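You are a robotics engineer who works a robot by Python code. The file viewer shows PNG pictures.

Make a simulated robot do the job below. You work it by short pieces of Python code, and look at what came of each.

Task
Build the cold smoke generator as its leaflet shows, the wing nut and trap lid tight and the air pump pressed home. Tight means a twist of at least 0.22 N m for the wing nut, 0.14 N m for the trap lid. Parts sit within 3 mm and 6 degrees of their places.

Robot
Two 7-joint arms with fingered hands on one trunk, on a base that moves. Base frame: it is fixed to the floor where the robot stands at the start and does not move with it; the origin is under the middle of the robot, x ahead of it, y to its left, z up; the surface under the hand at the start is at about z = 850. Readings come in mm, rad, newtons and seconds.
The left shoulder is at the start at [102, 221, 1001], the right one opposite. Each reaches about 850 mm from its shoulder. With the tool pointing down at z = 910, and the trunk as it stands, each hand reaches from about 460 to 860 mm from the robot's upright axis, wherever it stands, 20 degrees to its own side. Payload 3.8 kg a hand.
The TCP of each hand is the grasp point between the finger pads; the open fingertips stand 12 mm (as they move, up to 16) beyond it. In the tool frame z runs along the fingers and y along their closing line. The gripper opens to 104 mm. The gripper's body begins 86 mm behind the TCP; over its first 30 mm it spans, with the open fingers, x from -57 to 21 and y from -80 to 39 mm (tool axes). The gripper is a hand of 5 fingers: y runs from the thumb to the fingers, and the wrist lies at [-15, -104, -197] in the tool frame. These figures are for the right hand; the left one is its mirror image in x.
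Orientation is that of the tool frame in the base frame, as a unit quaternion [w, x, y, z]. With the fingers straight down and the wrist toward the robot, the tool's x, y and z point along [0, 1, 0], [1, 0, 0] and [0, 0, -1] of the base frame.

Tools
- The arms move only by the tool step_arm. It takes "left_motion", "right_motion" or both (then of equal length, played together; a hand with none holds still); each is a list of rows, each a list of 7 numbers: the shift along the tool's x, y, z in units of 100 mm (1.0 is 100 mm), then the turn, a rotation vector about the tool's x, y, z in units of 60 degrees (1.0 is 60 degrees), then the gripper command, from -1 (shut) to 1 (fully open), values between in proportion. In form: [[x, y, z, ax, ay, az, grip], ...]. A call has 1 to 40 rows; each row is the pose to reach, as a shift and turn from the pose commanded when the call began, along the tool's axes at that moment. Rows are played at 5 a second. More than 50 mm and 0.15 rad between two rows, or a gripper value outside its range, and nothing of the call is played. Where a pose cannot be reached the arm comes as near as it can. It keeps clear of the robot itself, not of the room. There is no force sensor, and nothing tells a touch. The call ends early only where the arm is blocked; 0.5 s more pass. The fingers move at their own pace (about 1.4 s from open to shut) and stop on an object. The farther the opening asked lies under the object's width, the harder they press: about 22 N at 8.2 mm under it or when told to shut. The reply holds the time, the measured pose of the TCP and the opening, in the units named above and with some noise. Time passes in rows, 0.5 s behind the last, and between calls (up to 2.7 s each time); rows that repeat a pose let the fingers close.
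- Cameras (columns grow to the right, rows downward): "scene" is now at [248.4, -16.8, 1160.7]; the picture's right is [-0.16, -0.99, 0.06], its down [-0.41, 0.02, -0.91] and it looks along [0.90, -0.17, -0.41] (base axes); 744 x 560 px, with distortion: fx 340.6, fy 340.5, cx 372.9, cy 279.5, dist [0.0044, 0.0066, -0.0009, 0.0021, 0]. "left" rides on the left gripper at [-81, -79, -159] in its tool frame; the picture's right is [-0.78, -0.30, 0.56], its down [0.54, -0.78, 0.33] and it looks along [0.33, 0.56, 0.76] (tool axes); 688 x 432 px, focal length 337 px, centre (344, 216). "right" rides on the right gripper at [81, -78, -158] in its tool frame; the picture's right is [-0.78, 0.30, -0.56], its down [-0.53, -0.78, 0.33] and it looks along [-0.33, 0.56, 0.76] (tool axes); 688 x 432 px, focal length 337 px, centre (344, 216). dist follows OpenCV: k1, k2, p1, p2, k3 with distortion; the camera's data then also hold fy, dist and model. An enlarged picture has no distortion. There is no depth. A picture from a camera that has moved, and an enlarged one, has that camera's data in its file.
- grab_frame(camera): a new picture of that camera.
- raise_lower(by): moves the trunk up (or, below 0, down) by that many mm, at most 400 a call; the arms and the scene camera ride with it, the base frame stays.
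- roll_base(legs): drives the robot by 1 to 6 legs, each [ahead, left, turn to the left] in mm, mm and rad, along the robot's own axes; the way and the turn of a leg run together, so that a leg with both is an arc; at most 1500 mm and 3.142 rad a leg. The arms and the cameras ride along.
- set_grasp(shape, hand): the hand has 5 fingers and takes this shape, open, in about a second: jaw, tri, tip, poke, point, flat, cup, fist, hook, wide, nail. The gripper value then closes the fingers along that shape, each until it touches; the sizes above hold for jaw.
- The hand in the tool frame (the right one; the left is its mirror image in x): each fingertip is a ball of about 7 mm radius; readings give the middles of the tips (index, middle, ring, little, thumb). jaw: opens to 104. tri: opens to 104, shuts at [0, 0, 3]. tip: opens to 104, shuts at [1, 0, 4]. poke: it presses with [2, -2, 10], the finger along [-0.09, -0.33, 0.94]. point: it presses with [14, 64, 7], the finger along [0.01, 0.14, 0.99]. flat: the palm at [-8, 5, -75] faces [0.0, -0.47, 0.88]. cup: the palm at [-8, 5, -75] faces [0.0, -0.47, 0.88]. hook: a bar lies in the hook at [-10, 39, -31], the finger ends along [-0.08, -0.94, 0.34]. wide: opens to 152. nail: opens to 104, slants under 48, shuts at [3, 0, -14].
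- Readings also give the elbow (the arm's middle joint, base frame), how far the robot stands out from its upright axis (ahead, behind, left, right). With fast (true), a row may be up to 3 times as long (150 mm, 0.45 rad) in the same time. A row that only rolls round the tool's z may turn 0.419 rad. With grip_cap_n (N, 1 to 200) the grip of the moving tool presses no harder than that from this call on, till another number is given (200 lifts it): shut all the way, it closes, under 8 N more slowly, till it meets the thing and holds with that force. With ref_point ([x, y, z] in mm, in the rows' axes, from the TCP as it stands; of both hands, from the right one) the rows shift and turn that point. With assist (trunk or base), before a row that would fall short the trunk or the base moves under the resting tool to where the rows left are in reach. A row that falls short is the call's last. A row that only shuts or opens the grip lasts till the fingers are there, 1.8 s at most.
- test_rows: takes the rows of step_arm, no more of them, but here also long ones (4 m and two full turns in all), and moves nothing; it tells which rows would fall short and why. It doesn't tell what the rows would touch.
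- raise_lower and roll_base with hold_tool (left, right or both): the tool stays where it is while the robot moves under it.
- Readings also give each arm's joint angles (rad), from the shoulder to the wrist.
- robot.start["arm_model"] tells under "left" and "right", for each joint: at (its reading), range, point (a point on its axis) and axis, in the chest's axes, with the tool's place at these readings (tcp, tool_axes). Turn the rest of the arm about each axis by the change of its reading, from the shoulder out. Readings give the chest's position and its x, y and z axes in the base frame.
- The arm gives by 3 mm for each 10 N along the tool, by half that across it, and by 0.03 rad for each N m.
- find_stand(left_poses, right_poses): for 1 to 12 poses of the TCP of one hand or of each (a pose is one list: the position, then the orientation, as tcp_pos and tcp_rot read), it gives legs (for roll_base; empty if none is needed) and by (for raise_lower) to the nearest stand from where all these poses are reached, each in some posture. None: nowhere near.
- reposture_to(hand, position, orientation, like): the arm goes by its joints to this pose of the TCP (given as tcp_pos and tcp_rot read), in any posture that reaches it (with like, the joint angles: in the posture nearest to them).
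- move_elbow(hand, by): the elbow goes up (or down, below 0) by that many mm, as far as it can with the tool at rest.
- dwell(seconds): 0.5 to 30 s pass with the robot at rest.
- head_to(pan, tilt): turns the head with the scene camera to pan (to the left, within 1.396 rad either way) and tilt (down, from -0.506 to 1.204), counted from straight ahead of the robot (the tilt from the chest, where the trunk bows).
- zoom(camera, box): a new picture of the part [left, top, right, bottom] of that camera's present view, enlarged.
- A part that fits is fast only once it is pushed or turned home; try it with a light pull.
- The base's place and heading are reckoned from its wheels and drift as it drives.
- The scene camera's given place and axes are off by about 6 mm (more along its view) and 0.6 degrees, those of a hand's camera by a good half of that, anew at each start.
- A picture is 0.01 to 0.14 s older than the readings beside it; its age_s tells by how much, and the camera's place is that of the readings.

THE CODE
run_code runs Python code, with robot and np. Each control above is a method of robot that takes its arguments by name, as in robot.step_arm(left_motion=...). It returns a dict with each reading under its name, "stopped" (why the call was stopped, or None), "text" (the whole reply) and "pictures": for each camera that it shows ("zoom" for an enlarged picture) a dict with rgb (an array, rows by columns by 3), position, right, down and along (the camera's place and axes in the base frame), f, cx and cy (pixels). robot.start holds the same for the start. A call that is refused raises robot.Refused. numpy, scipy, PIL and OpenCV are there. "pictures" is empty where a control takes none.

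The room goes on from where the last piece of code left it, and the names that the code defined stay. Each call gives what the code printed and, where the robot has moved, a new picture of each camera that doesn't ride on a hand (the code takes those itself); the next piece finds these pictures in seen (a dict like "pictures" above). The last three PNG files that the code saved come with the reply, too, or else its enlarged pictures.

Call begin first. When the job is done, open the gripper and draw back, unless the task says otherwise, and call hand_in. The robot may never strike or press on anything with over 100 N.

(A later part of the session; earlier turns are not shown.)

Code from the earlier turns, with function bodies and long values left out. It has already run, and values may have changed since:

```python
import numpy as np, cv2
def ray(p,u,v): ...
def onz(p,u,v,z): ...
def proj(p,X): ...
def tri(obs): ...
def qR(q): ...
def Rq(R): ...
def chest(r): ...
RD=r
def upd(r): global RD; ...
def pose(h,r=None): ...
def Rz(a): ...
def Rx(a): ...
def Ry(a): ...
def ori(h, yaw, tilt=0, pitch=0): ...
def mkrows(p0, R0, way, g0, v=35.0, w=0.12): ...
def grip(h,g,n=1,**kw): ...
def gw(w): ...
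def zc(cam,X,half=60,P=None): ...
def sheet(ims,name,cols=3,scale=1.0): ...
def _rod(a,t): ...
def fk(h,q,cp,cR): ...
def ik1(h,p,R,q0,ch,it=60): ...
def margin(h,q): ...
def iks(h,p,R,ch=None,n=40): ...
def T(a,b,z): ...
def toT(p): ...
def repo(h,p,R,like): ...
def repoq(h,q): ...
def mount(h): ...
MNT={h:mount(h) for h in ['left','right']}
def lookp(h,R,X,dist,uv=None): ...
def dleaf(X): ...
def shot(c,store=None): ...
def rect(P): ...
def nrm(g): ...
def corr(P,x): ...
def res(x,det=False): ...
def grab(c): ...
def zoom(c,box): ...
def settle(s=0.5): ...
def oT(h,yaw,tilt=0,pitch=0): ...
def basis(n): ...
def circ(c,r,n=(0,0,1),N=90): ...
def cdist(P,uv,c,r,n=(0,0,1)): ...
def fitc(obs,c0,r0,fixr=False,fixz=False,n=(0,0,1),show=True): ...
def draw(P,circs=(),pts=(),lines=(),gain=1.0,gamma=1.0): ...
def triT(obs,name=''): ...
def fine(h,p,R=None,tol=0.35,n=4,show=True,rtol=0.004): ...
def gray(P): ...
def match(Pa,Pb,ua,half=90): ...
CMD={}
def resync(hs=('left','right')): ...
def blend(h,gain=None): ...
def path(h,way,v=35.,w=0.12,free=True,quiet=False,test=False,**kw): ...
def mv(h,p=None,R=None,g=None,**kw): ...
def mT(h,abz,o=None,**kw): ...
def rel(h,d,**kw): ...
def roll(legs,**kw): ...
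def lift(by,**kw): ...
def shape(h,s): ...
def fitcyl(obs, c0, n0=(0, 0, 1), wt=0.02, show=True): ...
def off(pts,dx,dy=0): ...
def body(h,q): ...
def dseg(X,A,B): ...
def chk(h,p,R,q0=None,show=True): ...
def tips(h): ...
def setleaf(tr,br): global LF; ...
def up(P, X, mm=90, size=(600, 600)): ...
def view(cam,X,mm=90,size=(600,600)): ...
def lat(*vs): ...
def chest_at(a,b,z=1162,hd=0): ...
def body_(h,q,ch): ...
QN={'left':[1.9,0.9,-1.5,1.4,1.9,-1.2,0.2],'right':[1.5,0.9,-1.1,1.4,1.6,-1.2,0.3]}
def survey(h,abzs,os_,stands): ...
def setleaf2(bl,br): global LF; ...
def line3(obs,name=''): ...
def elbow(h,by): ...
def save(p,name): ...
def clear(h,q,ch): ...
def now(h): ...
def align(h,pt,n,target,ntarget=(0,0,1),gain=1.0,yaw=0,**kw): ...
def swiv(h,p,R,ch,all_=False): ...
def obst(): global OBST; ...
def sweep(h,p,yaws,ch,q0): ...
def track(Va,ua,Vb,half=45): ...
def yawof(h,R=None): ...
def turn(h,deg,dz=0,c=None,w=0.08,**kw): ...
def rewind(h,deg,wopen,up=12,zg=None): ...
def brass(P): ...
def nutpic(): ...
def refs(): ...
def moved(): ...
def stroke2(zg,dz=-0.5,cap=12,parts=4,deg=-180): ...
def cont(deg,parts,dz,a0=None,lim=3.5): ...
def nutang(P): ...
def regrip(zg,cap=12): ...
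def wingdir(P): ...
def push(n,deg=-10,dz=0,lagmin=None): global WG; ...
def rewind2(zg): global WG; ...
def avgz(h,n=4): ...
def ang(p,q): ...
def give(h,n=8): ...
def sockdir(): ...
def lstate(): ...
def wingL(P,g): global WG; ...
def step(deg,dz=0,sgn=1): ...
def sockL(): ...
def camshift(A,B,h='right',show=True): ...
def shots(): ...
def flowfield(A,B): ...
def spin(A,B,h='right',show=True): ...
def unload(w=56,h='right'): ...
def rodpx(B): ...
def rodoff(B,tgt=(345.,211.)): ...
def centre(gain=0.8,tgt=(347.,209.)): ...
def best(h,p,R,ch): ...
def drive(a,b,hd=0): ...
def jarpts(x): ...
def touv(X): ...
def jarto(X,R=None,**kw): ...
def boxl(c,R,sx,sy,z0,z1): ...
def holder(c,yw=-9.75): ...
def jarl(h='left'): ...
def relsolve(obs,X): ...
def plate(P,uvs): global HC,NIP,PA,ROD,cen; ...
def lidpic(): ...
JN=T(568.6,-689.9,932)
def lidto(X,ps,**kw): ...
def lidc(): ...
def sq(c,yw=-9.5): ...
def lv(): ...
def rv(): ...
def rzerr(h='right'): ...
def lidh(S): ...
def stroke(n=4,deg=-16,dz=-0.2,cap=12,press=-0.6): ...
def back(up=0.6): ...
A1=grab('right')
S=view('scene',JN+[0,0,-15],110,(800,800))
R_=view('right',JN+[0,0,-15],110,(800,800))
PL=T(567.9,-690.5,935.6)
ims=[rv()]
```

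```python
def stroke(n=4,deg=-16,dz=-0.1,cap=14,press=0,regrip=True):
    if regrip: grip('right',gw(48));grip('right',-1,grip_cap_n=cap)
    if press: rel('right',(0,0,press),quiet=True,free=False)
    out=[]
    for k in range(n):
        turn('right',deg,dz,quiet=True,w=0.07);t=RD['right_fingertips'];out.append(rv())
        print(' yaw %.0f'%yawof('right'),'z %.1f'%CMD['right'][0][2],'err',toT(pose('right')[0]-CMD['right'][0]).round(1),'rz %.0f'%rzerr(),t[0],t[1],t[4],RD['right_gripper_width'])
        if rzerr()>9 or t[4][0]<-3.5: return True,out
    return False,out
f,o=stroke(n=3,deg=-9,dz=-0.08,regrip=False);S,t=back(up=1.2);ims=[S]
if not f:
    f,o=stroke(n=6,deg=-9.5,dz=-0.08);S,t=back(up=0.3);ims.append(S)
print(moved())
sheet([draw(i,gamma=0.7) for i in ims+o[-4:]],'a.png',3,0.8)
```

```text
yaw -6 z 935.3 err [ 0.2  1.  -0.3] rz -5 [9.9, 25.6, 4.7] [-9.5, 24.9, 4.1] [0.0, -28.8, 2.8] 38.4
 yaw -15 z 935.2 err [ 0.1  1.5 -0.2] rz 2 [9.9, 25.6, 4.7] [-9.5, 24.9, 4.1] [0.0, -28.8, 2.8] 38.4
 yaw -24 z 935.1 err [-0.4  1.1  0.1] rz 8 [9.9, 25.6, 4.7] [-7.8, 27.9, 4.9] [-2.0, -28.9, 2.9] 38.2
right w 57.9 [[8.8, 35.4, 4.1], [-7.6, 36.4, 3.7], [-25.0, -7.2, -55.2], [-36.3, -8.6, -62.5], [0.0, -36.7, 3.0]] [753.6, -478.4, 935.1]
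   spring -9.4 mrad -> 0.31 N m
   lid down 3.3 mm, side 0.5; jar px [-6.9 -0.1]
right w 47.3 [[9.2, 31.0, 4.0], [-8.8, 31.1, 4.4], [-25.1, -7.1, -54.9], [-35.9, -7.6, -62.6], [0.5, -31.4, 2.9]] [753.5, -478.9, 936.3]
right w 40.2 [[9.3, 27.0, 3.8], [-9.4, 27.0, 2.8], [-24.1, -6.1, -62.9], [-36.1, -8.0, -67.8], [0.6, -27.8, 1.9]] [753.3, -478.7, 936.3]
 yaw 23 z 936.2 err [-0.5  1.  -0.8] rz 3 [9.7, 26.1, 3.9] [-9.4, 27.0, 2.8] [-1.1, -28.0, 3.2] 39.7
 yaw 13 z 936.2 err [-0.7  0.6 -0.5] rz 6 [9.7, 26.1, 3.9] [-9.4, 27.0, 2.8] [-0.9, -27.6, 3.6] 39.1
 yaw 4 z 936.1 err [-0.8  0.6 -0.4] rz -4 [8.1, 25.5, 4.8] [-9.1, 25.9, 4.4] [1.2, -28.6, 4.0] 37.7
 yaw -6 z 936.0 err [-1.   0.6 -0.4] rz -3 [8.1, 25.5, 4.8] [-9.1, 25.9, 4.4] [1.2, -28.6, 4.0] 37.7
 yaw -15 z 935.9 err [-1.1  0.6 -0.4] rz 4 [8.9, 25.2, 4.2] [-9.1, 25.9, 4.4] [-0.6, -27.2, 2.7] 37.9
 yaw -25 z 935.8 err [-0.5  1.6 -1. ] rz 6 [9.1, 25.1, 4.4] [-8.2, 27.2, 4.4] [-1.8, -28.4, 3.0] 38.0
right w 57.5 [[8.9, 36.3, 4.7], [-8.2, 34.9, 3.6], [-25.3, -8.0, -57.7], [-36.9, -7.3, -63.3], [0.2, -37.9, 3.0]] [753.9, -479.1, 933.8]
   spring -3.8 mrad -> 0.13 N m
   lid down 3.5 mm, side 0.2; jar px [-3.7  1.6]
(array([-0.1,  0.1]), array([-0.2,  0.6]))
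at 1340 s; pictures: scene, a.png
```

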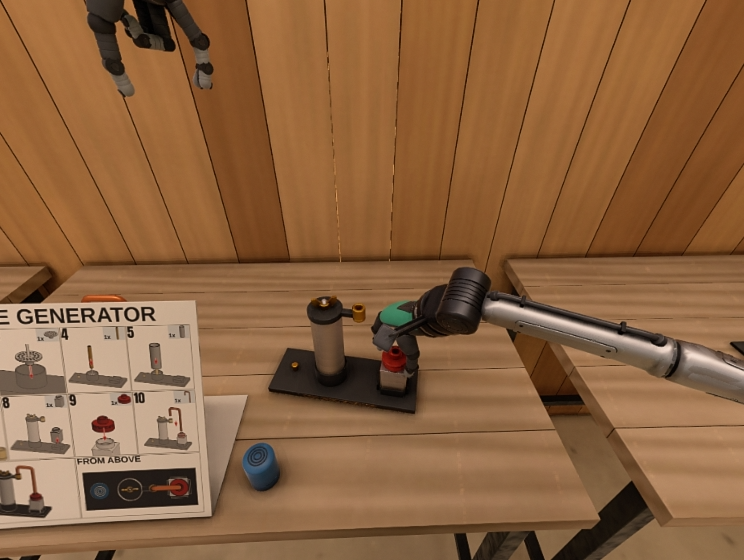

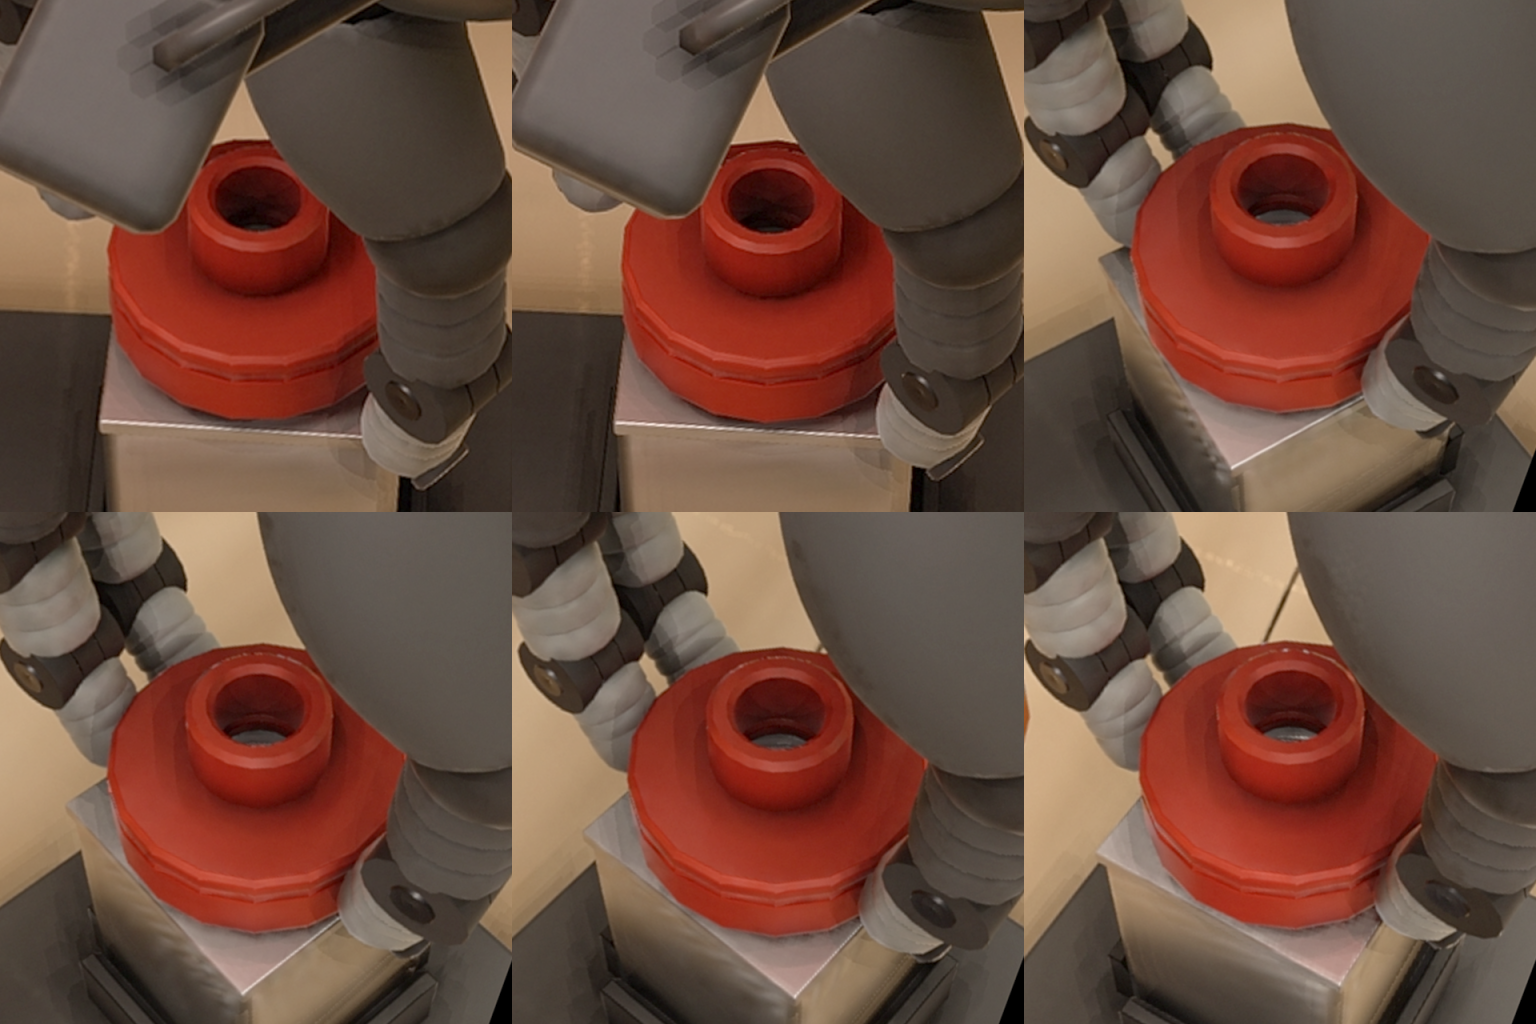

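```python
def back2(ps=4,z=936.8):
    A1=grab('right');grip('right',gw(56));settle(0.5);t=spin(A1,grab('right'))
    mv('right',np.r_[CMD['right'][0][:2],z],oT('right',ps),free=False,quiet=True);return t
mv('right',np.r_[CMD['right'][0][:2],936.8],oT('right',4),free=False,quiet=True)
ims=[]
for s_ in range(4):
    f,o=stroke(n=3,deg=-6.7,dz=-0.05);ims+=[o[0],o[-1]];t=back2()
    if t<-5: break
print(moved())
sheet([draw(i,gamma=0.7) for i in ims],'a.png',4,0.6)
```

```text
right w 47.2 [[8.7, 30.9, 3.9], [-9.2, 31.5, 4.5], [-24.7, -6.8, -56.1], [-36.3, -7.7, -61.9], [-0.2, -30.6, 3.3]] [754.9, -480.5, 936.9]
right w 40.3 [[9.3, 27.0, 4.5], [-8.8, 25.2, 4.4], [-25.6, -6.1, -58.6], [-35.6, -7.9, -64.3], [0.7, -28.5, 2.6]] [755.1, -480.3, 936.6]
 yaw -3 z 936.8 err [-0.3 -0.7 -0.1] rz -0 [9.1, 24.6, 3.8] [-8.8, 25.2, 4.4] [-1.4, -28.8, 2.7] 37.9
 yaw -9 z 936.7 err [-0.3 -1.  -0.3] rz -0 [9.1, 24.6, 3.8] [-8.8, 25.2, 4.4] [0.1, -29.2, 2.9] 37.9
 yaw -16 z 936.7 err [-0.4 -1.  -0.4] rz -2 [9.1, 24.6, 3.8] [-8.8, 25.2, 4.4] [0.1, -29.2, 2.9] 37.9
right w 55.1 [[8.4, 34.4, 3.6], [-8.9, 34.2, 3.6], [-25.6, -7.6, -57.1], [-38.1, -8.2, -64.1], [0.5, -35.8, 3.7]] [755.0, -479.9, 936.5]
   spring -0.1 mrad -> 0.00 N m
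right w 48.0 [[9.1, 30.9, 3.1], [-9.1, 31.4, 3.5], [-25.2, -7.4, -56.4], [-36.7, -7.9, -61.7], [0.1, -33.6, 2.9]] [755.5, -479.6, 936.6]
right w 40.1 [[8.9, 26.0, 4.8], [-9.6, 25.8, 3.9], [-26.0, -7.1, -56.7], [-36.0, -7.8, -62.9], [-0.4, -29.5, 3.0]] [755.3, -479.6, 936.5]
 yaw -3 z 936.8 err [-0.  -0.6 -0. ] rz 1 [8.9, 26.0, 4.8] [-8.7, 24.4, 2.8] [-1.0, -28.1, 2.9] 38.7
 yaw -9 z 936.7 err [ 0.   0.2 -0.3] rz 3 [8.9, 26.0, 4.8] [-8.7, 24.4, 2.8] [-1.0, -28.1, 2.9] 38.7
 yaw -16 z 936.7 err [-0.6 -0.3 -0.6] rz 4 [8.9, 26.0, 4.8] [-8.7, 24.4, 2.8] [-0.1, -28.9, 3.5] 38.2
right w 56.1 [[9.2, 34.5, 4.5], [-8.6, 35.2, 3.8], [-24.6, -6.2, -56.9], [-37.0, -8.4, -62.9], [-0.4, -36.8, 2.1]] [754.5, -478.0, 937.8]
   spring 0.7 mrad -> -0.02 N m
right w 48.1 [[8.7, 31.2, 4.1], [-9.4, 30.8, 4.3], [-25.0, -7.6, -56.1], [-36.2, -8.2, -62.5], [0.0, -31.8, 2.0]] [755.4, -477.2, 935.3]
right w 40.6 [[9.3, 26.9, 4.2], [-8.8, 26.9, 3.9], [-24.8, -6.7, -58.1], [-35.6, -8.1, -64.0], [0.0, -27.6, 3.5]] [754.8, -478.7, 937.3]
 yaw -3 z 936.8 err [0.3 0.2 0.6] rz -0 [9.1, 26.1, 4.1] [-8.8, 26.4, 4.6] [-1.2, -29.1, 2.9] 38.8
 yaw -9 z 936.7 err [ 0.1 -0.1  0.4] rz -0 [9.1, 26.1, 4.1] [-8.8, 26.4, 4.6] [0.1, -28.9, 3.0] 38.9
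 yaw -16 z 936.7 err [0.2 0.1 0.4] rz 1 [9.1, 26.1, 4.1] [-8.8, 26.4, 4.6] [0.1, -28.9, 3.0] 38.9
right w 55.9 [[9.1, 34.9, 3.9], [-8.7, 34.7, 3.6], [-25.4, -7.1, -57.8], [-35.7, -8.3, -63.0], [-0.5, -35.8, 2.8]] [754.4, -479.0, 937.5]
   spring -1.8 mrad -> 0.06 N m
right w 47.7 [[9.1, 31.3, 3.9], [-9.3, 32.3, 2.7], [-24.8, -6.7, -54.8], [-36.1, -7.6, -61.3], [-0.2, -31.9, 2.6]] [755.2, -478.8, 937.1]
right w 40.0 [[9.0, 26.3, 4.1], [-8.6, 27.1, 1.5], [-24.9, -7.3, -59.8], [-35.5, -7.5, -65.6], [0.3, -27.5, 3.0]] [754.2, -479.1, 935.9]
 yaw -3 z 936.8 err [-0.3  0.8  0. ] rz -0 [9.0, 26.3, 4.1] [-9.1, 26.1, 4.1] [-1.3, -28.5, 2.0] 39.0
 yaw -9 z 936.7 err [-0.2  0.4  0.3] rz -3 [9.0, 26.3, 4.1] [-9.1, 26.1, 4.1] [-1.3, -28.5, 2.0] 38.9
 yaw -16 z 936.7 err [-1.6  0.5  0.7] rz 4 [9.0, 26.3, 4.1] [-9.1, 26.1, 4.1] [1.2, -27.6, 3.5] 38.9
right w 55.7 [[8.0, 35.1, 3.5], [-9.1, 35.5, 4.4], [-25.4, -7.2, -56.0], [-35.7, -8.6, -61.8], [0.5, -35.8, 2.9]] [753.4, -478.9, 937.9]
   spring -4.1 mrad -> 0.14 N m
(array([-0. ,  0.1]), array([-0.6,  0.6]))
at 1373 s; pictures: scene, a.png
```

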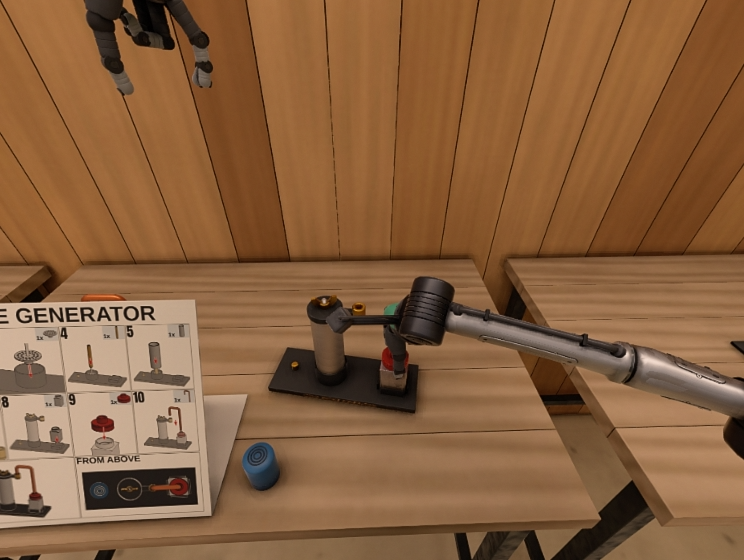

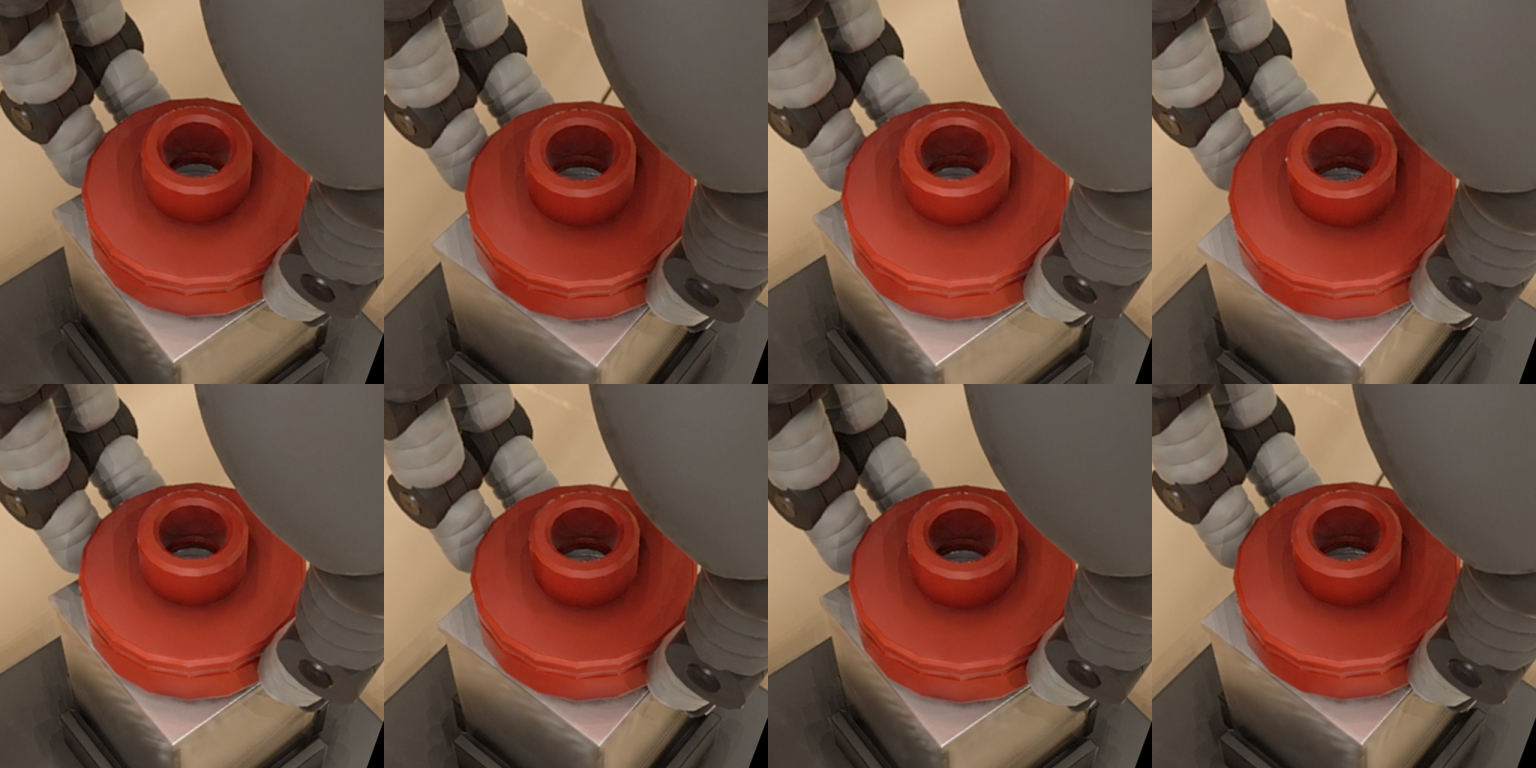

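```python
ims=[]
for s_ in range(4):
    f,o=stroke(n=3,deg=-6,dz=-0.04,cap=15);ims+=[o[0],o[-1]];t=back2()
    if t<-8.3: break
print(moved())
sheet([draw(i,gamma=0.7) for i in ims],'a.png',4,0.6)
```

```text
right w 47.2 [[8.7, 31.6, 4.0], [-8.9, 31.3, 4.0], [-24.7, -7.9, -56.2], [-35.7, -8.6, -61.8], [0.2, -31.7, 3.1]] [754.8, -478.9, 939.2]
right w 38.6 [[9.3, 25.9, 3.8], [-9.6, 24.8, 4.2], [-24.8, -7.2, -61.1], [-36.5, -7.8, -66.7], [-0.2, -27.7, 2.6]] [754.9, -478.8, 938.9]
 yaw -2 z 936.8 err [0.1 0.2 1.9] rz 5 [9.3, 25.9, 3.8] [-9.6, 24.8, 4.2] [-0.6, -28.2, 3.3] 38.5
 yaw -8 z 936.7 err [0.  0.2 1.9] rz 2 [9.3, 25.9, 3.8] [-9.6, 24.8, 4.2] [-0.6, -28.2, 3.3] 38.7
 yaw -14 z 936.7 err [-1.9  1.3  0.8] rz 5 [9.3, 25.9, 3.8] [-9.6, 24.8, 4.2] [-1.5, -28.0, 2.9] 38.2
right w 55.5 [[8.9, 35.2, 4.0], [-9.0, 34.6, 3.9], [-24.9, -6.9, -56.9], [-36.5, -8.1, -62.9], [-0.2, -35.4, 3.4]] [753.1, -478.1, 937.1]
   spring -0.4 mrad -> 0.01 N m
right w 48.4 [[9.0, 31.4, 4.0], [-9.0, 30.7, 3.7], [-25.1, -7.2, -54.7], [-36.2, -9.3, -61.9], [-1.2, -33.1, 2.3]] [754.2, -480.1, 937.3]
right w 41.0 [[8.7, 25.9, 3.9], [-9.0, 26.0, 4.2], [-24.8, -6.6, -57.1], [-35.3, -8.2, -63.6], [0.3, -28.8, 2.6]] [754.0, -480.1, 937.1]
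 yaw -2 z 936.8 err [-0.9 -0.3  0.5] rz -1 [9.6, 24.8, 4.1] [-8.2, 25.0, 4.1] [-1.5, -28.1, 3.1] 38.9
 yaw -8 z 936.7 err [-0.4  1.4 -0. ] rz 1 [9.6, 24.8, 4.1] [-8.3, 25.7, 4.9] [-0.9, -28.3, 2.5] 38.3
 yaw -14 z 936.7 err [-0.4  1.2  0.2] rz 4 [9.6, 24.8, 4.1] [-8.3, 25.7, 4.9] [0.3, -28.5, 3.3] 38.0
right w 56.1 [[7.6, 33.9, 3.8], [-8.6, 35.2, 3.8], [-25.0, -6.2, -56.3], [-35.1, -8.1, -62.3], [-0.4, -35.7, 3.2]] [754.7, -478.0, 936.9]
   spring -2.9 mrad -> 0.10 N m
right w 47.9 [[8.9, 31.1, 4.1], [-9.3, 31.3, 4.0], [-24.8, -6.9, -54.9], [-36.8, -8.4, -61.3], [-0.6, -32.0, 3.0]] [754.3, -477.9, 936.6]
right w 40.3 [[9.1, 27.0, 3.7], [-8.9, 27.2, 3.7], [-24.6, -6.4, -56.9], [-36.1, -8.1, -63.2], [0.1, -28.2, 2.9]] [754.5, -477.9, 936.8]
 yaw -2 z 936.8 err [0.3 1.6 0.1] rz 2 [8.9, 26.0, 3.5] [-8.5, 25.9, 3.7] [-2.8, -28.8, 3.2] 38.0
 yaw -8 z 936.7 err [-1.1  0.3  1.2] rz 10 [8.9, 26.0, 3.5] [-8.5, 25.9, 3.7] [-1.3, -28.0, 3.3] 38.0
right w 55.8 [[9.0, 35.7, 4.4], [-8.9, 34.7, 3.3], [-24.8, -5.9, -56.8], [-36.4, -7.2, -63.2], [-0.4, -35.6, 3.3]] [754.6, -479.4, 935.9]
   spring -5.7 mrad -> 0.19 N m
right w 48.1 [[9.0, 31.8, 4.0], [-9.1, 31.3, 3.8], [-25.4, -7.0, -54.7], [-35.8, -7.9, -61.8], [0.6, -31.6, 2.4]] [753.6, -479.7, 937.4]
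right w 38.7 [[8.7, 26.8, 3.7], [-8.5, 26.0, 3.8], [-24.2, -6.7, -61.0], [-35.3, -7.4, -67.5], [-0.6, -28.0, 3.5]] [753.5, -479.6, 937.4]
 yaw -2 z 936.8 err [-1.3  0.1  0.8] rz 2 [9.1, 26.2, 3.2] [-8.5, 26.0, 3.8] [-1.0, -28.7, 2.6] 37.8
 yaw -8 z 936.7 err [-1.4  0.   0.8] rz 7 [9.1, 26.2, 3.2] [-8.5, 26.0, 3.8] [-2.6, -27.7, 3.5] 37.6
 yaw -14 z 936.7 err [-1.3 -0.1  0.7] rz 14 [9.1, 26.2, 3.2] [-8.5, 26.0, 3.8] [-4.0, -27.5, 2.3] 37.5
right w 55.5 [[9.6, 34.7, 4.3], [-9.0, 34.8, 3.4], [-24.9, -7.5, -57.7], [-35.5, -8.3, -62.4], [-0.1, -36.5, 3.8]] [753.7, -479.5, 937.1]
   spring -8.6 mrad -> 0.29 N m
(array([-0.1,  0. ]), array([-0.4,  0.4]))
at 1404 s; pictures: scene, a.png
```

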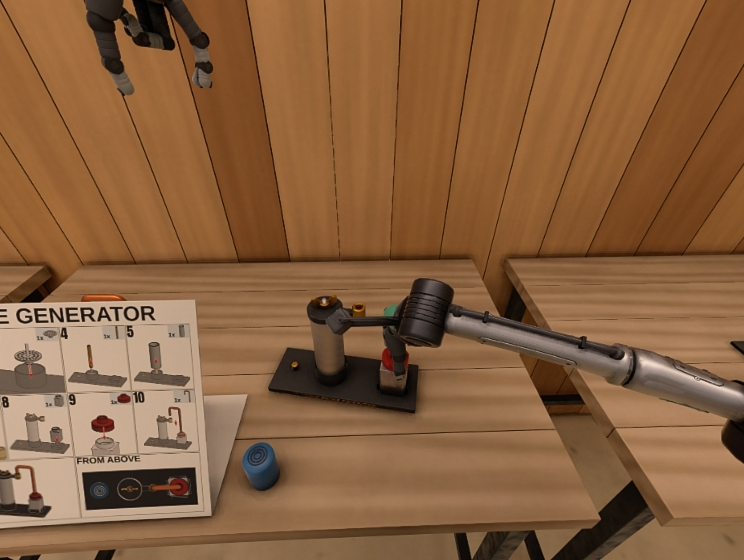

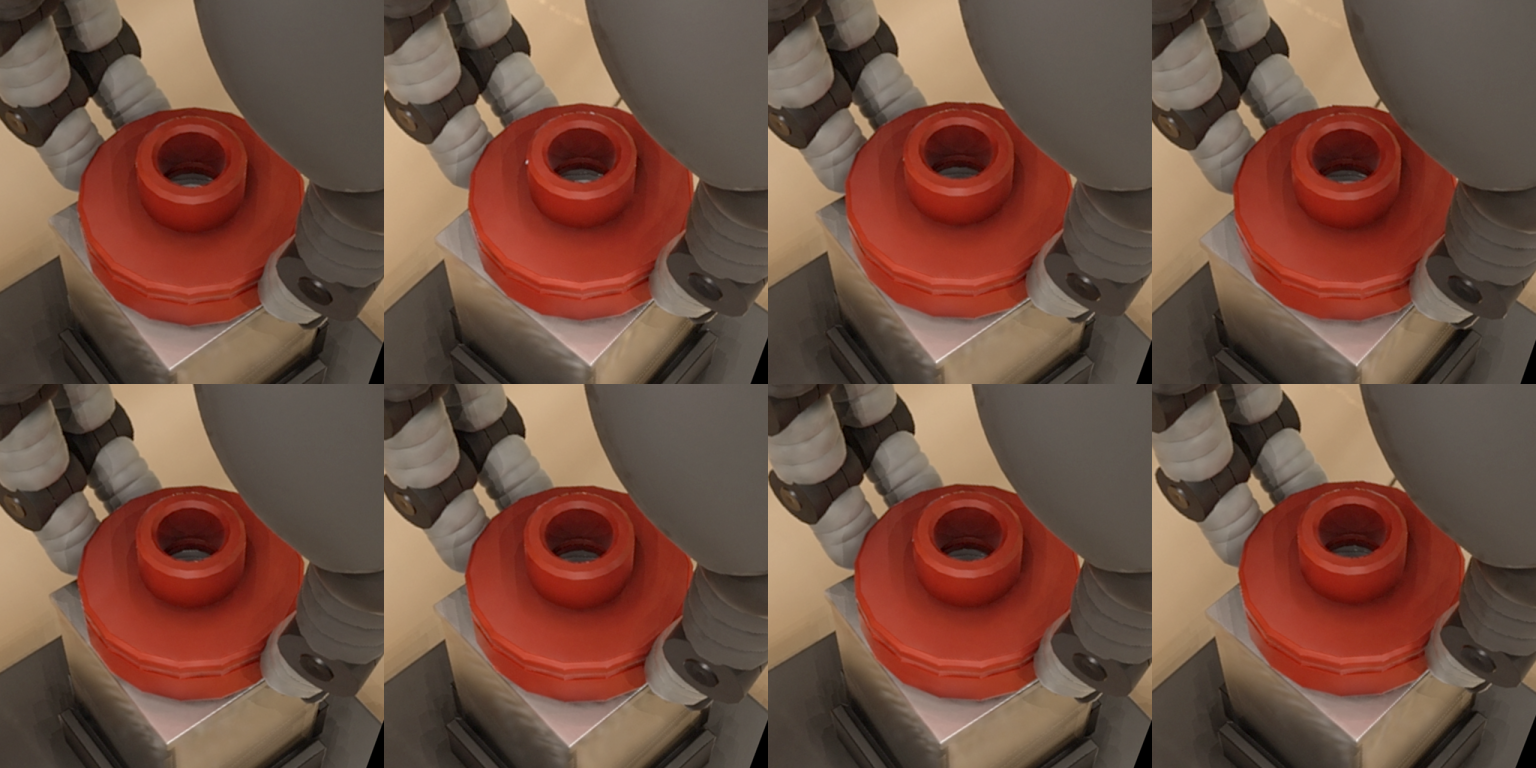

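```python
f,o=stroke(n=4,deg=-3.5,dz=0,cap=16);t=back2()
print(moved())
mv('right',np.r_[CMD['right'][0][:2],936.8],oT('right',32),free=False,quiet=True);S=lv();lidh(S)
sheet([draw(i,gamma=0.7) for i in (o[0],o[-1],S)],'a.png',3,0.8)
```

```text
right w 46.8 [[9.1, 31.1, 3.8], [-9.3, 30.8, 4.4], [-24.7, -7.0, -56.2], [-35.5, -8.3, -62.4], [0.1, -31.4, 2.6]] [753.3, -479.7, 935.4]
right w 39.1 [[8.8, 27.0, 4.8], [-9.5, 26.8, 3.5], [-25.6, -6.4, -59.4], [-36.6, -6.9, -65.4], [-0.3, -27.6, 3.2]] [752.8, -479.9, 935.5]
 yaw 0 z 936.8 err [-1.6 -0.2  0.5] rz 2 [8.8, 27.0, 4.8] [-9.5, 26.8, 3.5] [-0.6, -26.6, 3.1] 38.0
 yaw -3 z 936.8 err [-1.5  0.   0.6] rz 9 [8.4, 25.8, 4.0] [-7.4, 25.6, 4.2] [-2.1, -29.0, 2.9] 37.5
right w 56.0 [[8.8, 35.0, 3.2], [-8.3, 34.6, 3.5], [-25.2, -7.3, -57.8], [-36.2, -8.0, -64.1], [-1.5, -35.9, 2.9]] [754.7, -479.6, 938.2]
   spring -5.9 mrad -> 0.20 N m
(array([0., 0.]), array([-0.3,  0.6]))
   lid down 4.6 mm, side 0.3; jar px [-4.8  1.1]
at 1413 s; pictures: scene, a.png
```

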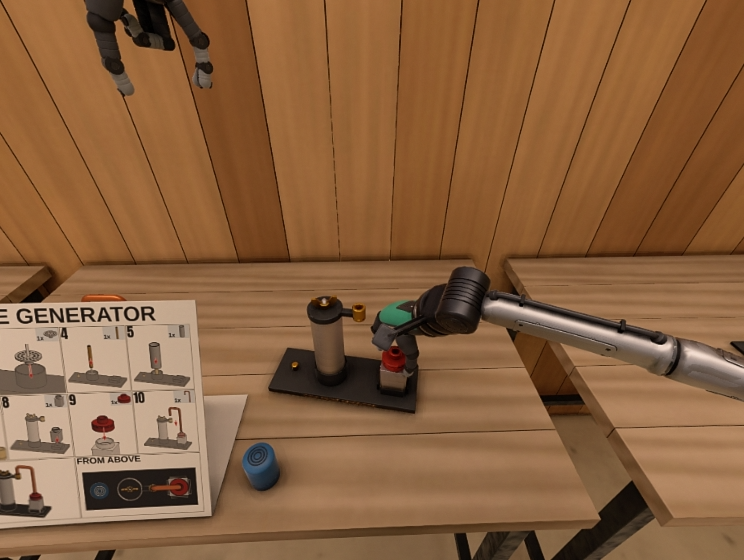

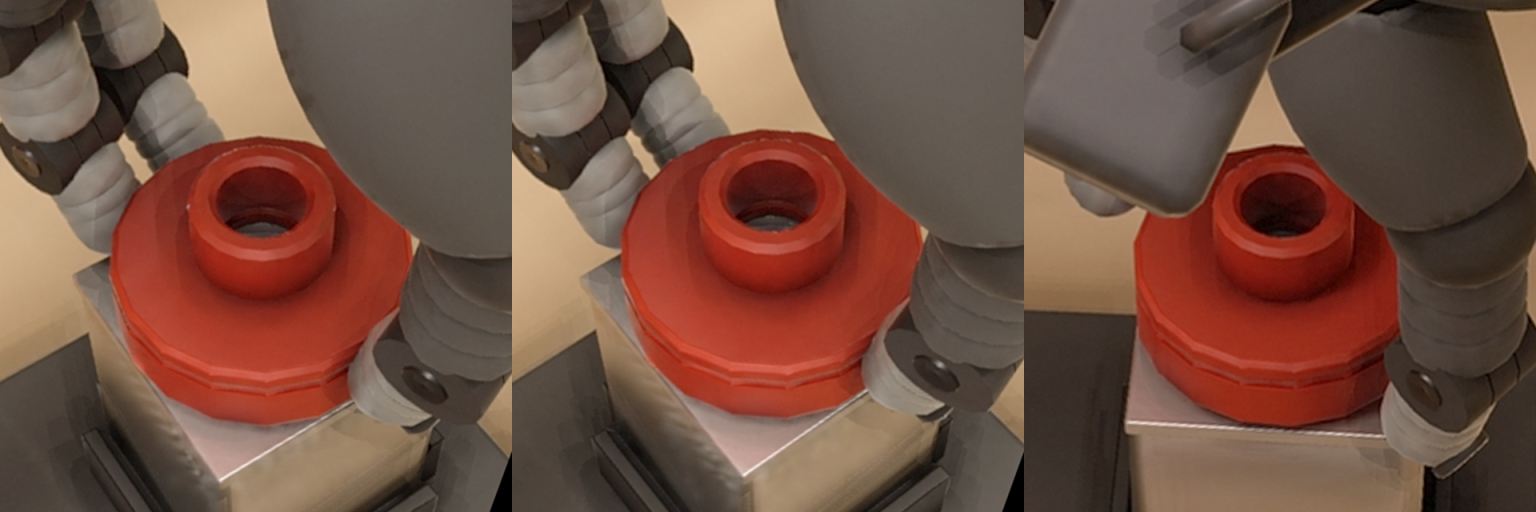

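```python
mv('right',np.r_[CMD['right'][0][:2],936.6],oT('right',4),free=False,quiet=True)
grip('right',gw(48));grip('right',-1,grip_cap_n=16);o=[rv()]
for k in range(4):
    turn('right',-4,quiet=True,w=0.05);t=RD['right_fingertips'];print('yaw %.0f rz %.0f'%(yawof('right'),rzerr()),t[0],t[1],t[4],RD['right_gripper_width'])
    if t[4][0]<-4: break
o.append(rv());t=back2(-8)
print(moved())
rel('right',(0,-5,45),v=10);rel('right',(0,-25,90),v=20);now('right')
mT('right',(590,-790,1200),(10,));
S=view('scene',JN+[0,0,-15],110,(800,800));R_=view('right',JN+[0,0,-15],110,(800,800))
sheet([draw(i,gamma=0.6) for i in (S,R_)],'a.png',2,1)
```

```text
right w 46.7 [[9.5, 31.3, 4.0], [-7.9, 30.8, 3.6], [-24.6, -7.4, -56.2], [-36.2, -8.3, -61.9], [0.4, -32.1, 3.8]] [754.0, -479.7, 936.4]
right w 39.5 [[9.5, 27.2, 4.5], [-9.5, 26.4, 3.1], [-24.9, -6.7, -59.8], [-36.1, -7.6, -65.9], [0.4, -27.1, 2.0]] [753.9, -479.9, 936.1]
yaw -0 rz 4 [9.2, 25.4, 4.6] [-8.7, 26.2, 3.9] [-2.0, -28.5, 3.0] 37.9
yaw -4 rz 4 [9.2, 25.4, 4.6] [-8.7, 26.2, 3.9] [-2.7, -27.7, 1.9] 37.6
yaw -8 rz 10 [9.2, 25.4, 4.6] [-8.7, 26.2, 3.9] [-3.4, -26.7, 3.2] 37.4
yaw -12 rz 13 [9.2, 25.4, 4.6] [-8.4, 25.3, 3.3] [-3.4, -26.7, 3.2] 37.8
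right w 55.6 [[8.7, 33.4, 3.5], [-8.5, 35.0, 4.9], [-25.2, -7.4, -56.4], [-37.8, -8.2, -62.8], [0.3, -35.9, 3.9]] [754.2, -478.1, 937.2]
   spring -10.7 mrad -> 0.36 N m
(array([0., 0.]), array([-0.4,  1.5]))
right T [ 567.4 -695.1  983.8] err [-0.5  0.4  2. ] rerr [ 0.  0. -6.] w 55.3 elb [  339. -1001.  1145.] q [ 1.16  0.54 -1.31  1.89  0.57 -1.59  1.36]
right T [ 568.4 -720.  1072.1] err [ 0.6  0.5 -0.1] rerr [ 0.  0. -2.] w 55.3 elb [  344. -1013.  1182.] q [ 1.29  0.59 -1.18  1.95  0.74 -1.71  1.28]
   clear ((189, 'cam'), (81, 'tips', 'sock'))
right T [ 587.5 -792.3 1199.3] err [-2.5 -2.3 -0.7] rerr [-3. -3. -0.] w 55.3 elb [  324. -1056.  1232.] q [ 1.46  0.76 -0.95  1.86  1.11 -1.64  0.74]
at 1426 s; pictures: scene, a.png
```

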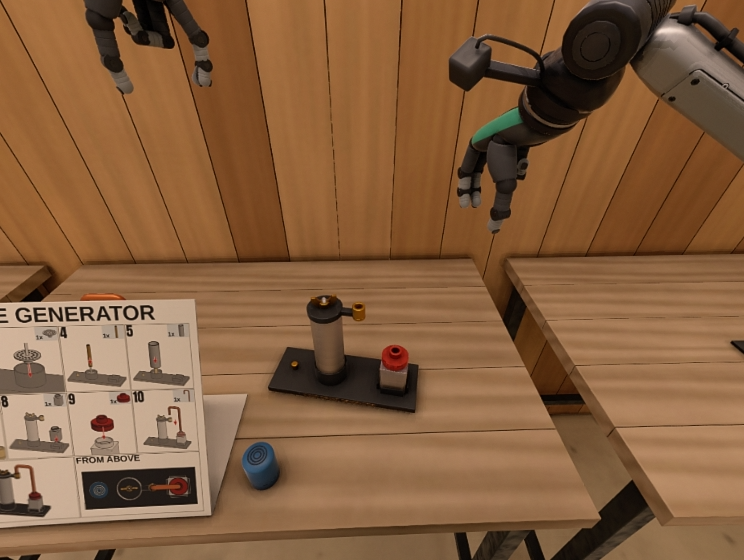

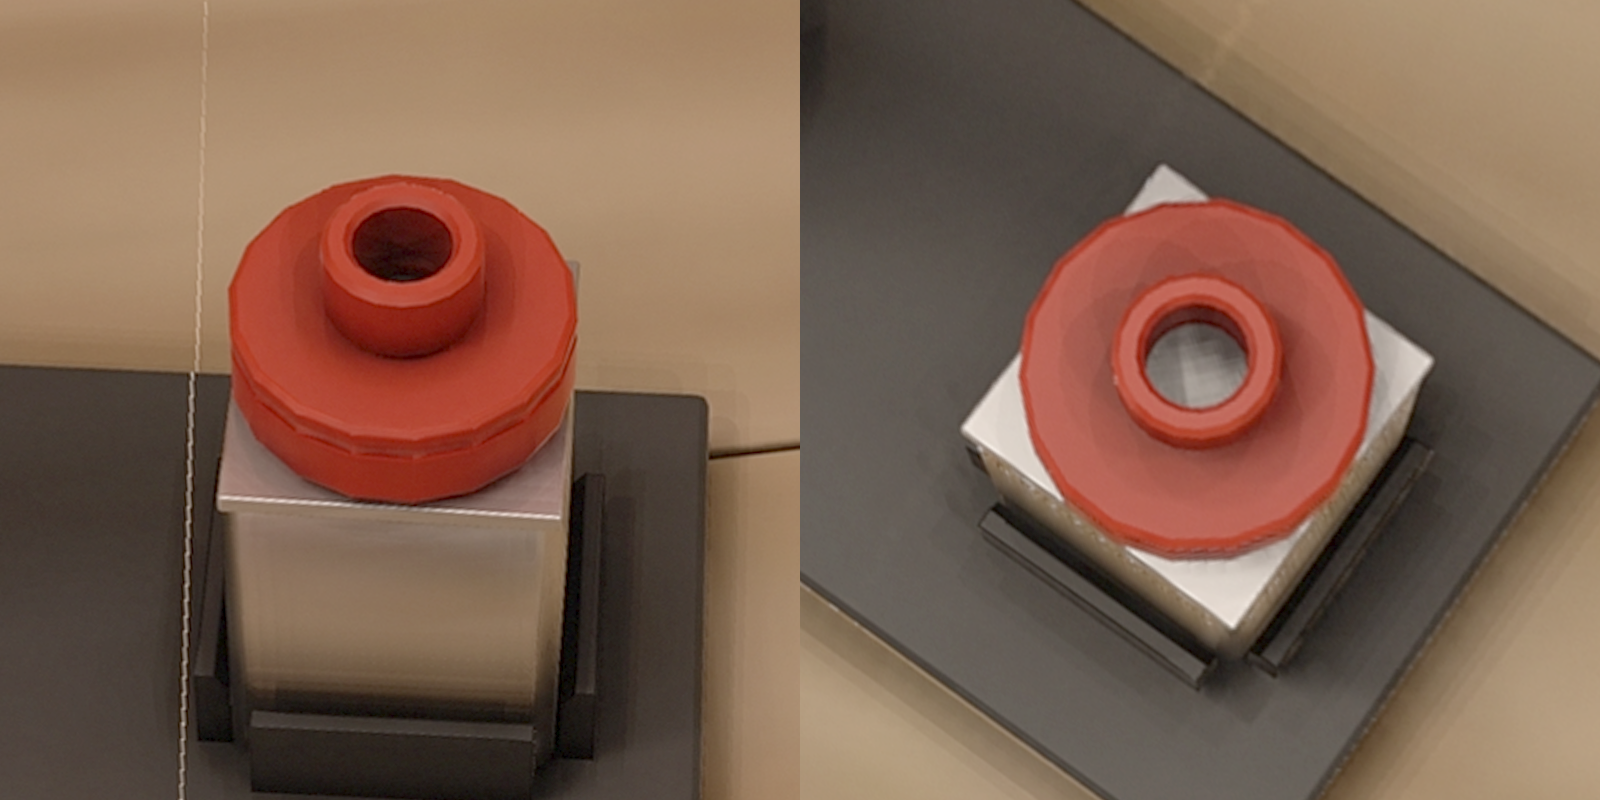

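```python
print([j['range'] for j in robot.start['arm_model']['left']['joints']] if 'joints' in robot.start['arm_model']['left'] else robot.start['arm_model']['left'])
def sweep(h,p,ps0,ps1,tilt,pit,ch,q0=None):
    q=np.array(QN[h] if q0 is None else q0);out=[]
    for ps in np.linspace(ps0,ps1,13):
        q,ok=ik1(h,p,oT(h,ps,tilt,pit),q,ch,40);out.append((ok,round(margin(h,q).min(),2)))
    return q,out
pk=T(631,-196,1042);pp=T(572,-660,1110)
for pit in (20,28,40):
    for st in ((100,-380,1330,0),(45,-250,1330,0),(100,-380,1380,0),(100,-300,1300,-10)):
        ch=chest_at(*st);q,o=sweep('left',pk,-10,-180,0,pit,ch);print(pit,st,all(x[0] for x in o),min(x[1] for x in o),q.round(2),clear('left',q,ch))
    for st in ((45,-760,1250,0),(45,-760,1330,0)):
        ch=chest_at(*st);q,ok=ik1('left',pp,oT('left',-10,0,pit),np.array(QN['left']),ch,60);print('  place',st,ok,q.round(2),margin('left',q).min().round(2),clear('left',q,ch))
```

```text
{'at': [2.45812, 0.58259, -1.08664, 1.64934, 1.52646, -2.0101, 1.04004], 'range': [[-1.15192, 2.96706], [-0.40143, 2.56563], [-2.56563, 2.56563], [0.03491, 2.51327], [-2.86234, 2.86234], [-2.00713, 2.00713], [-3.00197, 3.00197]], 'point': [[39.6, 152.1, 0.2], [39.6, 221.2, 0.2], [85.8, 269.3, 56.9], [192.0, 359.9, 209.1], [197.4, 292.6, 294.7], [176.3, 118.6, 432.7], [221.8, 118.6, 401.8]], 'axis': [[0.0, -1.0, 0.0], [-0.7756, 0.0, 0.6313], [-0.5272, -0.5501, -0.6476], [0.8481, -0.3887, -0.3601], [0.0948, 0.78, -0.6186], [-0.4832, -0.5072, -0.7136], [-0.8281, 0.0001, 0.5607]], 'slides': [False, False, False, False, False, False, False], 'tcp': [339.0, 103.6, 279.9], 'tool_axes': [[-0.0006, 1.0, -0.0011], [0.9461, 0.0009, 0.3239], [0.3239, -0.0008, -0.9461]]}
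20 (100, -380, 1330, 0) True 0.36 [ 1.55  0.5  -1.73  1.14  1.79 -1.64 -2.52] ((61, 'palm'), (296, 'palm', 'tube'))
20 (45, -250, 1330, 0) False 0.01 [ 1.5  -0.08 -1.72  0.4   1.81 -1.68 -2.66] ((52, 'palm'), (298, 'palm', 'tube'))
20 (100, -380, 1380, 0) True 0.45 [ 1.47  0.47 -1.76  1.08  1.77 -1.56 -2.55] ((61, 'palm'), (296, 'palm', 'tube'))
20 (100, -300, 1300, -10) True 0.36 [ 1.62  0.64 -1.71  1.34  1.85 -1.64 -2.28] ((61, 'palm'), (296, 'palm', 'tube'))
  place (45, -760, 1250, 0) True [ 1.93  0.58 -1.75  1.5   1.62 -1.36  0.74] 0.65 ((180, 'fore'), (53, 'tips', 'sock'))
  place (45, -760, 1330, 0) True [ 1.77  0.57 -1.83  1.49  1.54 -1.21  0.77] 0.74 ((202, 'palm'), (53, 'tips', 'sock'))
28 (100, -380, 1330, 0) True 0.5 [ 1.58  0.6  -1.75  1.34  1.72 -1.51 -2.42] ((56, 'palm'), (295, 'palm', 'tube'))
28 (45, -250, 1330, 0) True 0.39 [ 1.52  0.05 -1.71  0.69  1.74 -1.56 -2.52] ((56, 'palm'), (295, 'palm', 'tube'))
28 (100, -380, 1380, 0) True 0.56 [ 1.5   0.57 -1.79  1.29  1.69 -1.42 -2.44] ((56, 'palm'), (295, 'palm', 'tube'))
28 (100, -300, 1300, -10) True 0.48 [ 1.65  0.71 -1.74  1.51  1.75 -1.53 -2.19] ((56, 'palm'), (295, 'palm', 'tube'))
  place (45, -760, 1250, 0) True [ 1.9   0.49 -1.75  1.33  1.73 -1.47  0.65] 0.54 ((177, 'fore'), (50, 'tips', 'sock'))
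  place (45, -760, 1330, 0) True [ 1.75  0.48 -1.82  1.32  1.66 -1.32  0.65] 0.69 ((207, 'fore'), (50, 'tips', 'sock'))
40 (100, -380, 1330, 0) True 0.6 [ 1.64  0.71 -1.85  1.58  1.57 -1.3  -2.27] ((52, 'palm'), (293, 'palm', 'tube'))
40 (45, -250, 1330, 0) False 0.01 [ 1.47 -0.39 -2.56  0.04  2.39 -1.54 -2.68] ((73, 'palm'), (257, 'palm', 'tube'))
40 (100, -380, 1380, 0) True 0.66 [ 1.58  0.68 -1.91  1.53  1.54 -1.2  -2.27] ((52, 'palm'), (293, 'palm', 'tube'))
40 (100, -300, 1300, -10) True 0.56 [ 1.71  0.8  -1.82  1.73  1.58 -1.37 -2.04] ((52, 'palm'), (293, 'palm', 'tube'))
  place (45, -760, 1250, 0) True [ 1.86  0.33 -1.75  1.02  1.84 -1.65  0.5 ] 0.36 ((167, 'elbow'), (44, 'tips', 'sock'))
  place (45, -760, 1330, 0) True [ 1.7   0.31 -1.81  0.99  1.8  -1.51  0.48] 0.5 ((205, 'fore'), (44, 'tips', 'sock'))
at 1426 s; pictures: none, as the robot has not moved
```

```python
lift(90)
dx,dy,dt=drive(98,-385,0);print(dx,dy,dt);roll([[0,dy,0],[dx,0,dt]]);now('left');now('right')
print(toT(pose('left')[0]),toT(pose('right')[0]))
upd(robot.head_to(pan=0.3,tilt=0.7))
S=grab('scene')
PS=view('scene',T(625,-200,990),170,(800,900))
save(draw(PS,gamma=0.7),'a.png')
```

```text
chest [  45.914 -651.788 1348.2  ] [0.951, 0.3092, -0.0053] [-416.0, 40.0]
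28.941298590796055 269.4936906706746 -0.0010000000000000009
robot T [ 103.946 -379.616    0.309] [635.0, 378.0, 385.0, 448.0]
   clear ((199, 'elbow'), (560, 'tips', 'tube'))
   clear ((197, 'tips'), (231, 'tips', 'rod'))
[ 674.56  -127.842 1428.3  ] [ 622.333 -517.054 1289.5  ]
at 1432 s; pictures: scene, a.png
```

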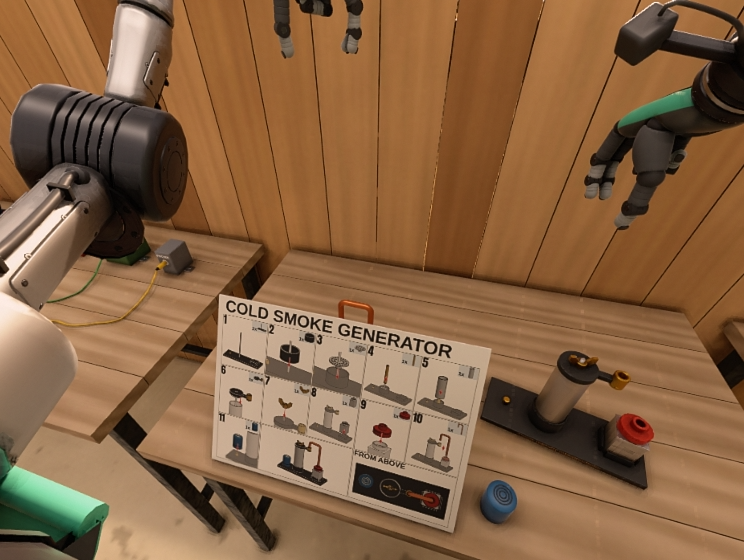

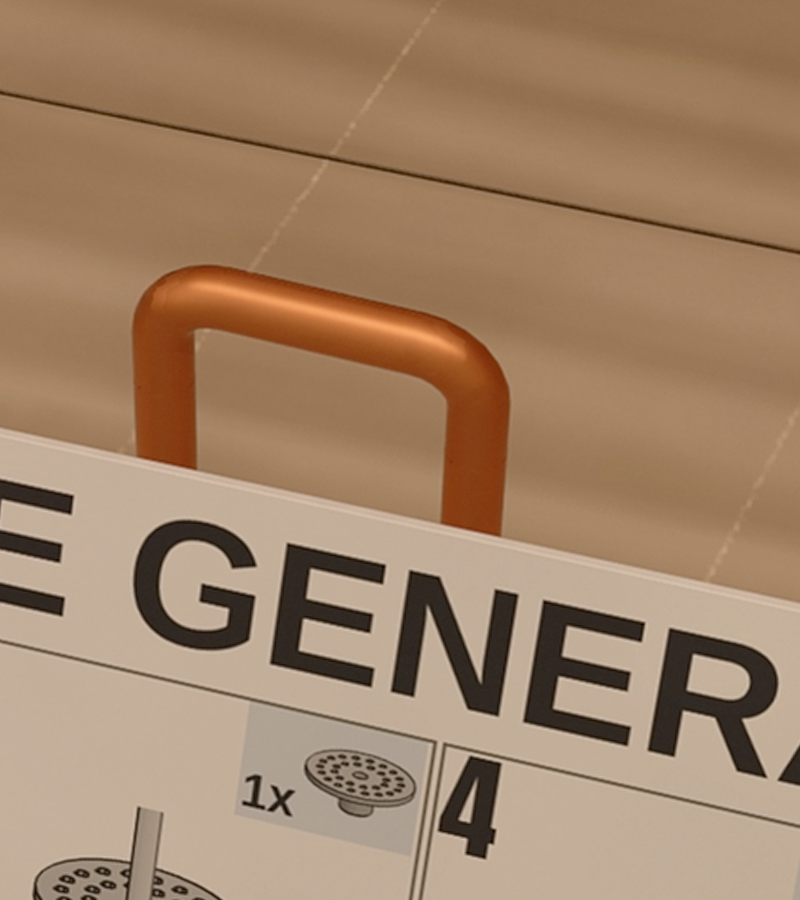

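```python
bl=onz(S,212,458,853);br=onz(S,453,534,853);print(toT(bl),toT(br),toT(onz(S,219,295,1130)),toT(onz(S,491,348,1130)));setleaf2(bl,br)
PM=T(628,-195,960)
for o in ((30,50,0),(40,55,0),(50,45,0),(60,40,0)):
    for dist in (380,450):
        R=oT('right',*o);p=lookp('right',R,PM,dist,(230,140));print(o,dist,toT(p).round(),'cam',toT(p+R@MNT['right'][0]).round());chk('right',p,R)
```

```text
[341.929  -8.436 853.   ] [ 356.206 -429.59   853.   ] [ 476.709  -17.626 1130.   ] [ 495.673 -419.612 1130.   ]
[[ 472.   -4. 1130.]
 [ 486. -425. 1130.]
 [ 356. -430.  853.]
 [ 342.   -8.  853.]]
(30, 50, 0) 380 [ 591. -422.  979.] cam [ 558. -520. 1144.]
ik True [ 0.52  0.45 -0.58  1.3   1.58 -1.04 -0.14] m 0.85 elb [ 268. -713. 1124.] wr [ 580. -613. 1094.] leaf (92, 'cam') {'tube': (-24, 'flange'), 'rod': (-30, 'flange'), 'sock': (-11, 'wrist')}
(30, 50, 0) 450 [ 578. -482. 1013.] cam [ 546. -580. 1178.]
ik True [ 0.46  0.59 -0.48  1.42  1.64 -1.13 -0.12] m 0.87 elb [ 248. -751. 1134.] wr [ 568. -673. 1128.] leaf (111, 'tips') {'tube': (-18, 'palm'), 'rod': (-24, 'palm'), 'sock': (4, 'palm')}
(40, 55, 0) 380 [ 631. -425.  963.] cam [ 626. -539. 1122.]
ik True [ 0.87  0.19 -0.58  0.5   1.71 -1.32 -0.59] m 0.47 elb [ 352. -638. 1179.] wr [ 661. -623. 1064.] leaf (152, 'cam') {'tube': (4, 'flange'), 'rod': (27, 'flange'), 'sock': (8, 'fore')}
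(40, 55, 0) 450 [ 631. -489.  993.] cam [ 625. -602. 1152.]
ik True [ 0.85  0.33 -0.54  0.64  1.73 -1.42 -0.53] m 0.59 elb [ 342. -679. 1180.] wr [ 660. -686. 1094.] leaf (169, 'tips') {'tube': (7, 'palm'), 'rod': (30, 'palm'), 'sock': (34, 'flange')}
(50, 45, 0) 380 [ 669. -419.  994.] cam [ 661. -513. 1165.]
ik False [ 1.2   0.   -0.66  0.04  1.63 -1.41 -0.85] m 0.01 elb [ 395. -582. 1261.] wr [ 696. -592. 1129.] leaf (141, 'fore') {'tube': (59, 'palm'), 'rod': (71, 'flange'), 'sock': (85, 'wrist')}
(50, 45, 0) 450 [ 675. -478. 1032.] cam [ 667. -572. 1203.]
ik False [ 1.06  0.26 -0.65  0.53  1.64 -1.49 -0.62] m 0.50 elb [ 375. -657. 1225.] wr [ 700. -650. 1168.] leaf (172, 'tips') {'tube': (29, 'tips'), 'rod': (52, 'tips'), 'sock': (94, 'palm')}
(60, 40, 0) 380 [ 704. -407. 1009.] cam [ 699. -493. 1184.]
ik False [ 1.08  0.11 -0.73  0.5   1.55 -1.47 -0.7 ] m 0.46 elb [ 383. -613. 1228.] wr [ 702. -562. 1166.] leaf (142, 'cam') {'tube': (79, 'tips'), 'rod': (94, 'palm'), 'sock': (111, 'fore')}
(60, 40, 0) 450 [ 717. -462. 1051.] cam [ 712. -548. 1225.]
ik False [ 1.17  0.18 -0.68  0.45  1.54 -1.59 -0.72] m 0.42 elb [ 391. -633. 1253.] wr [ 717. -617. 1210.] leaf (165, 'tips') {'tube': (44, 'tips'), 'rod': (59, 'tips'), 'sock': (105, 'tips')}
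at 1432 s; pictures: none, as the robot has not moved
```

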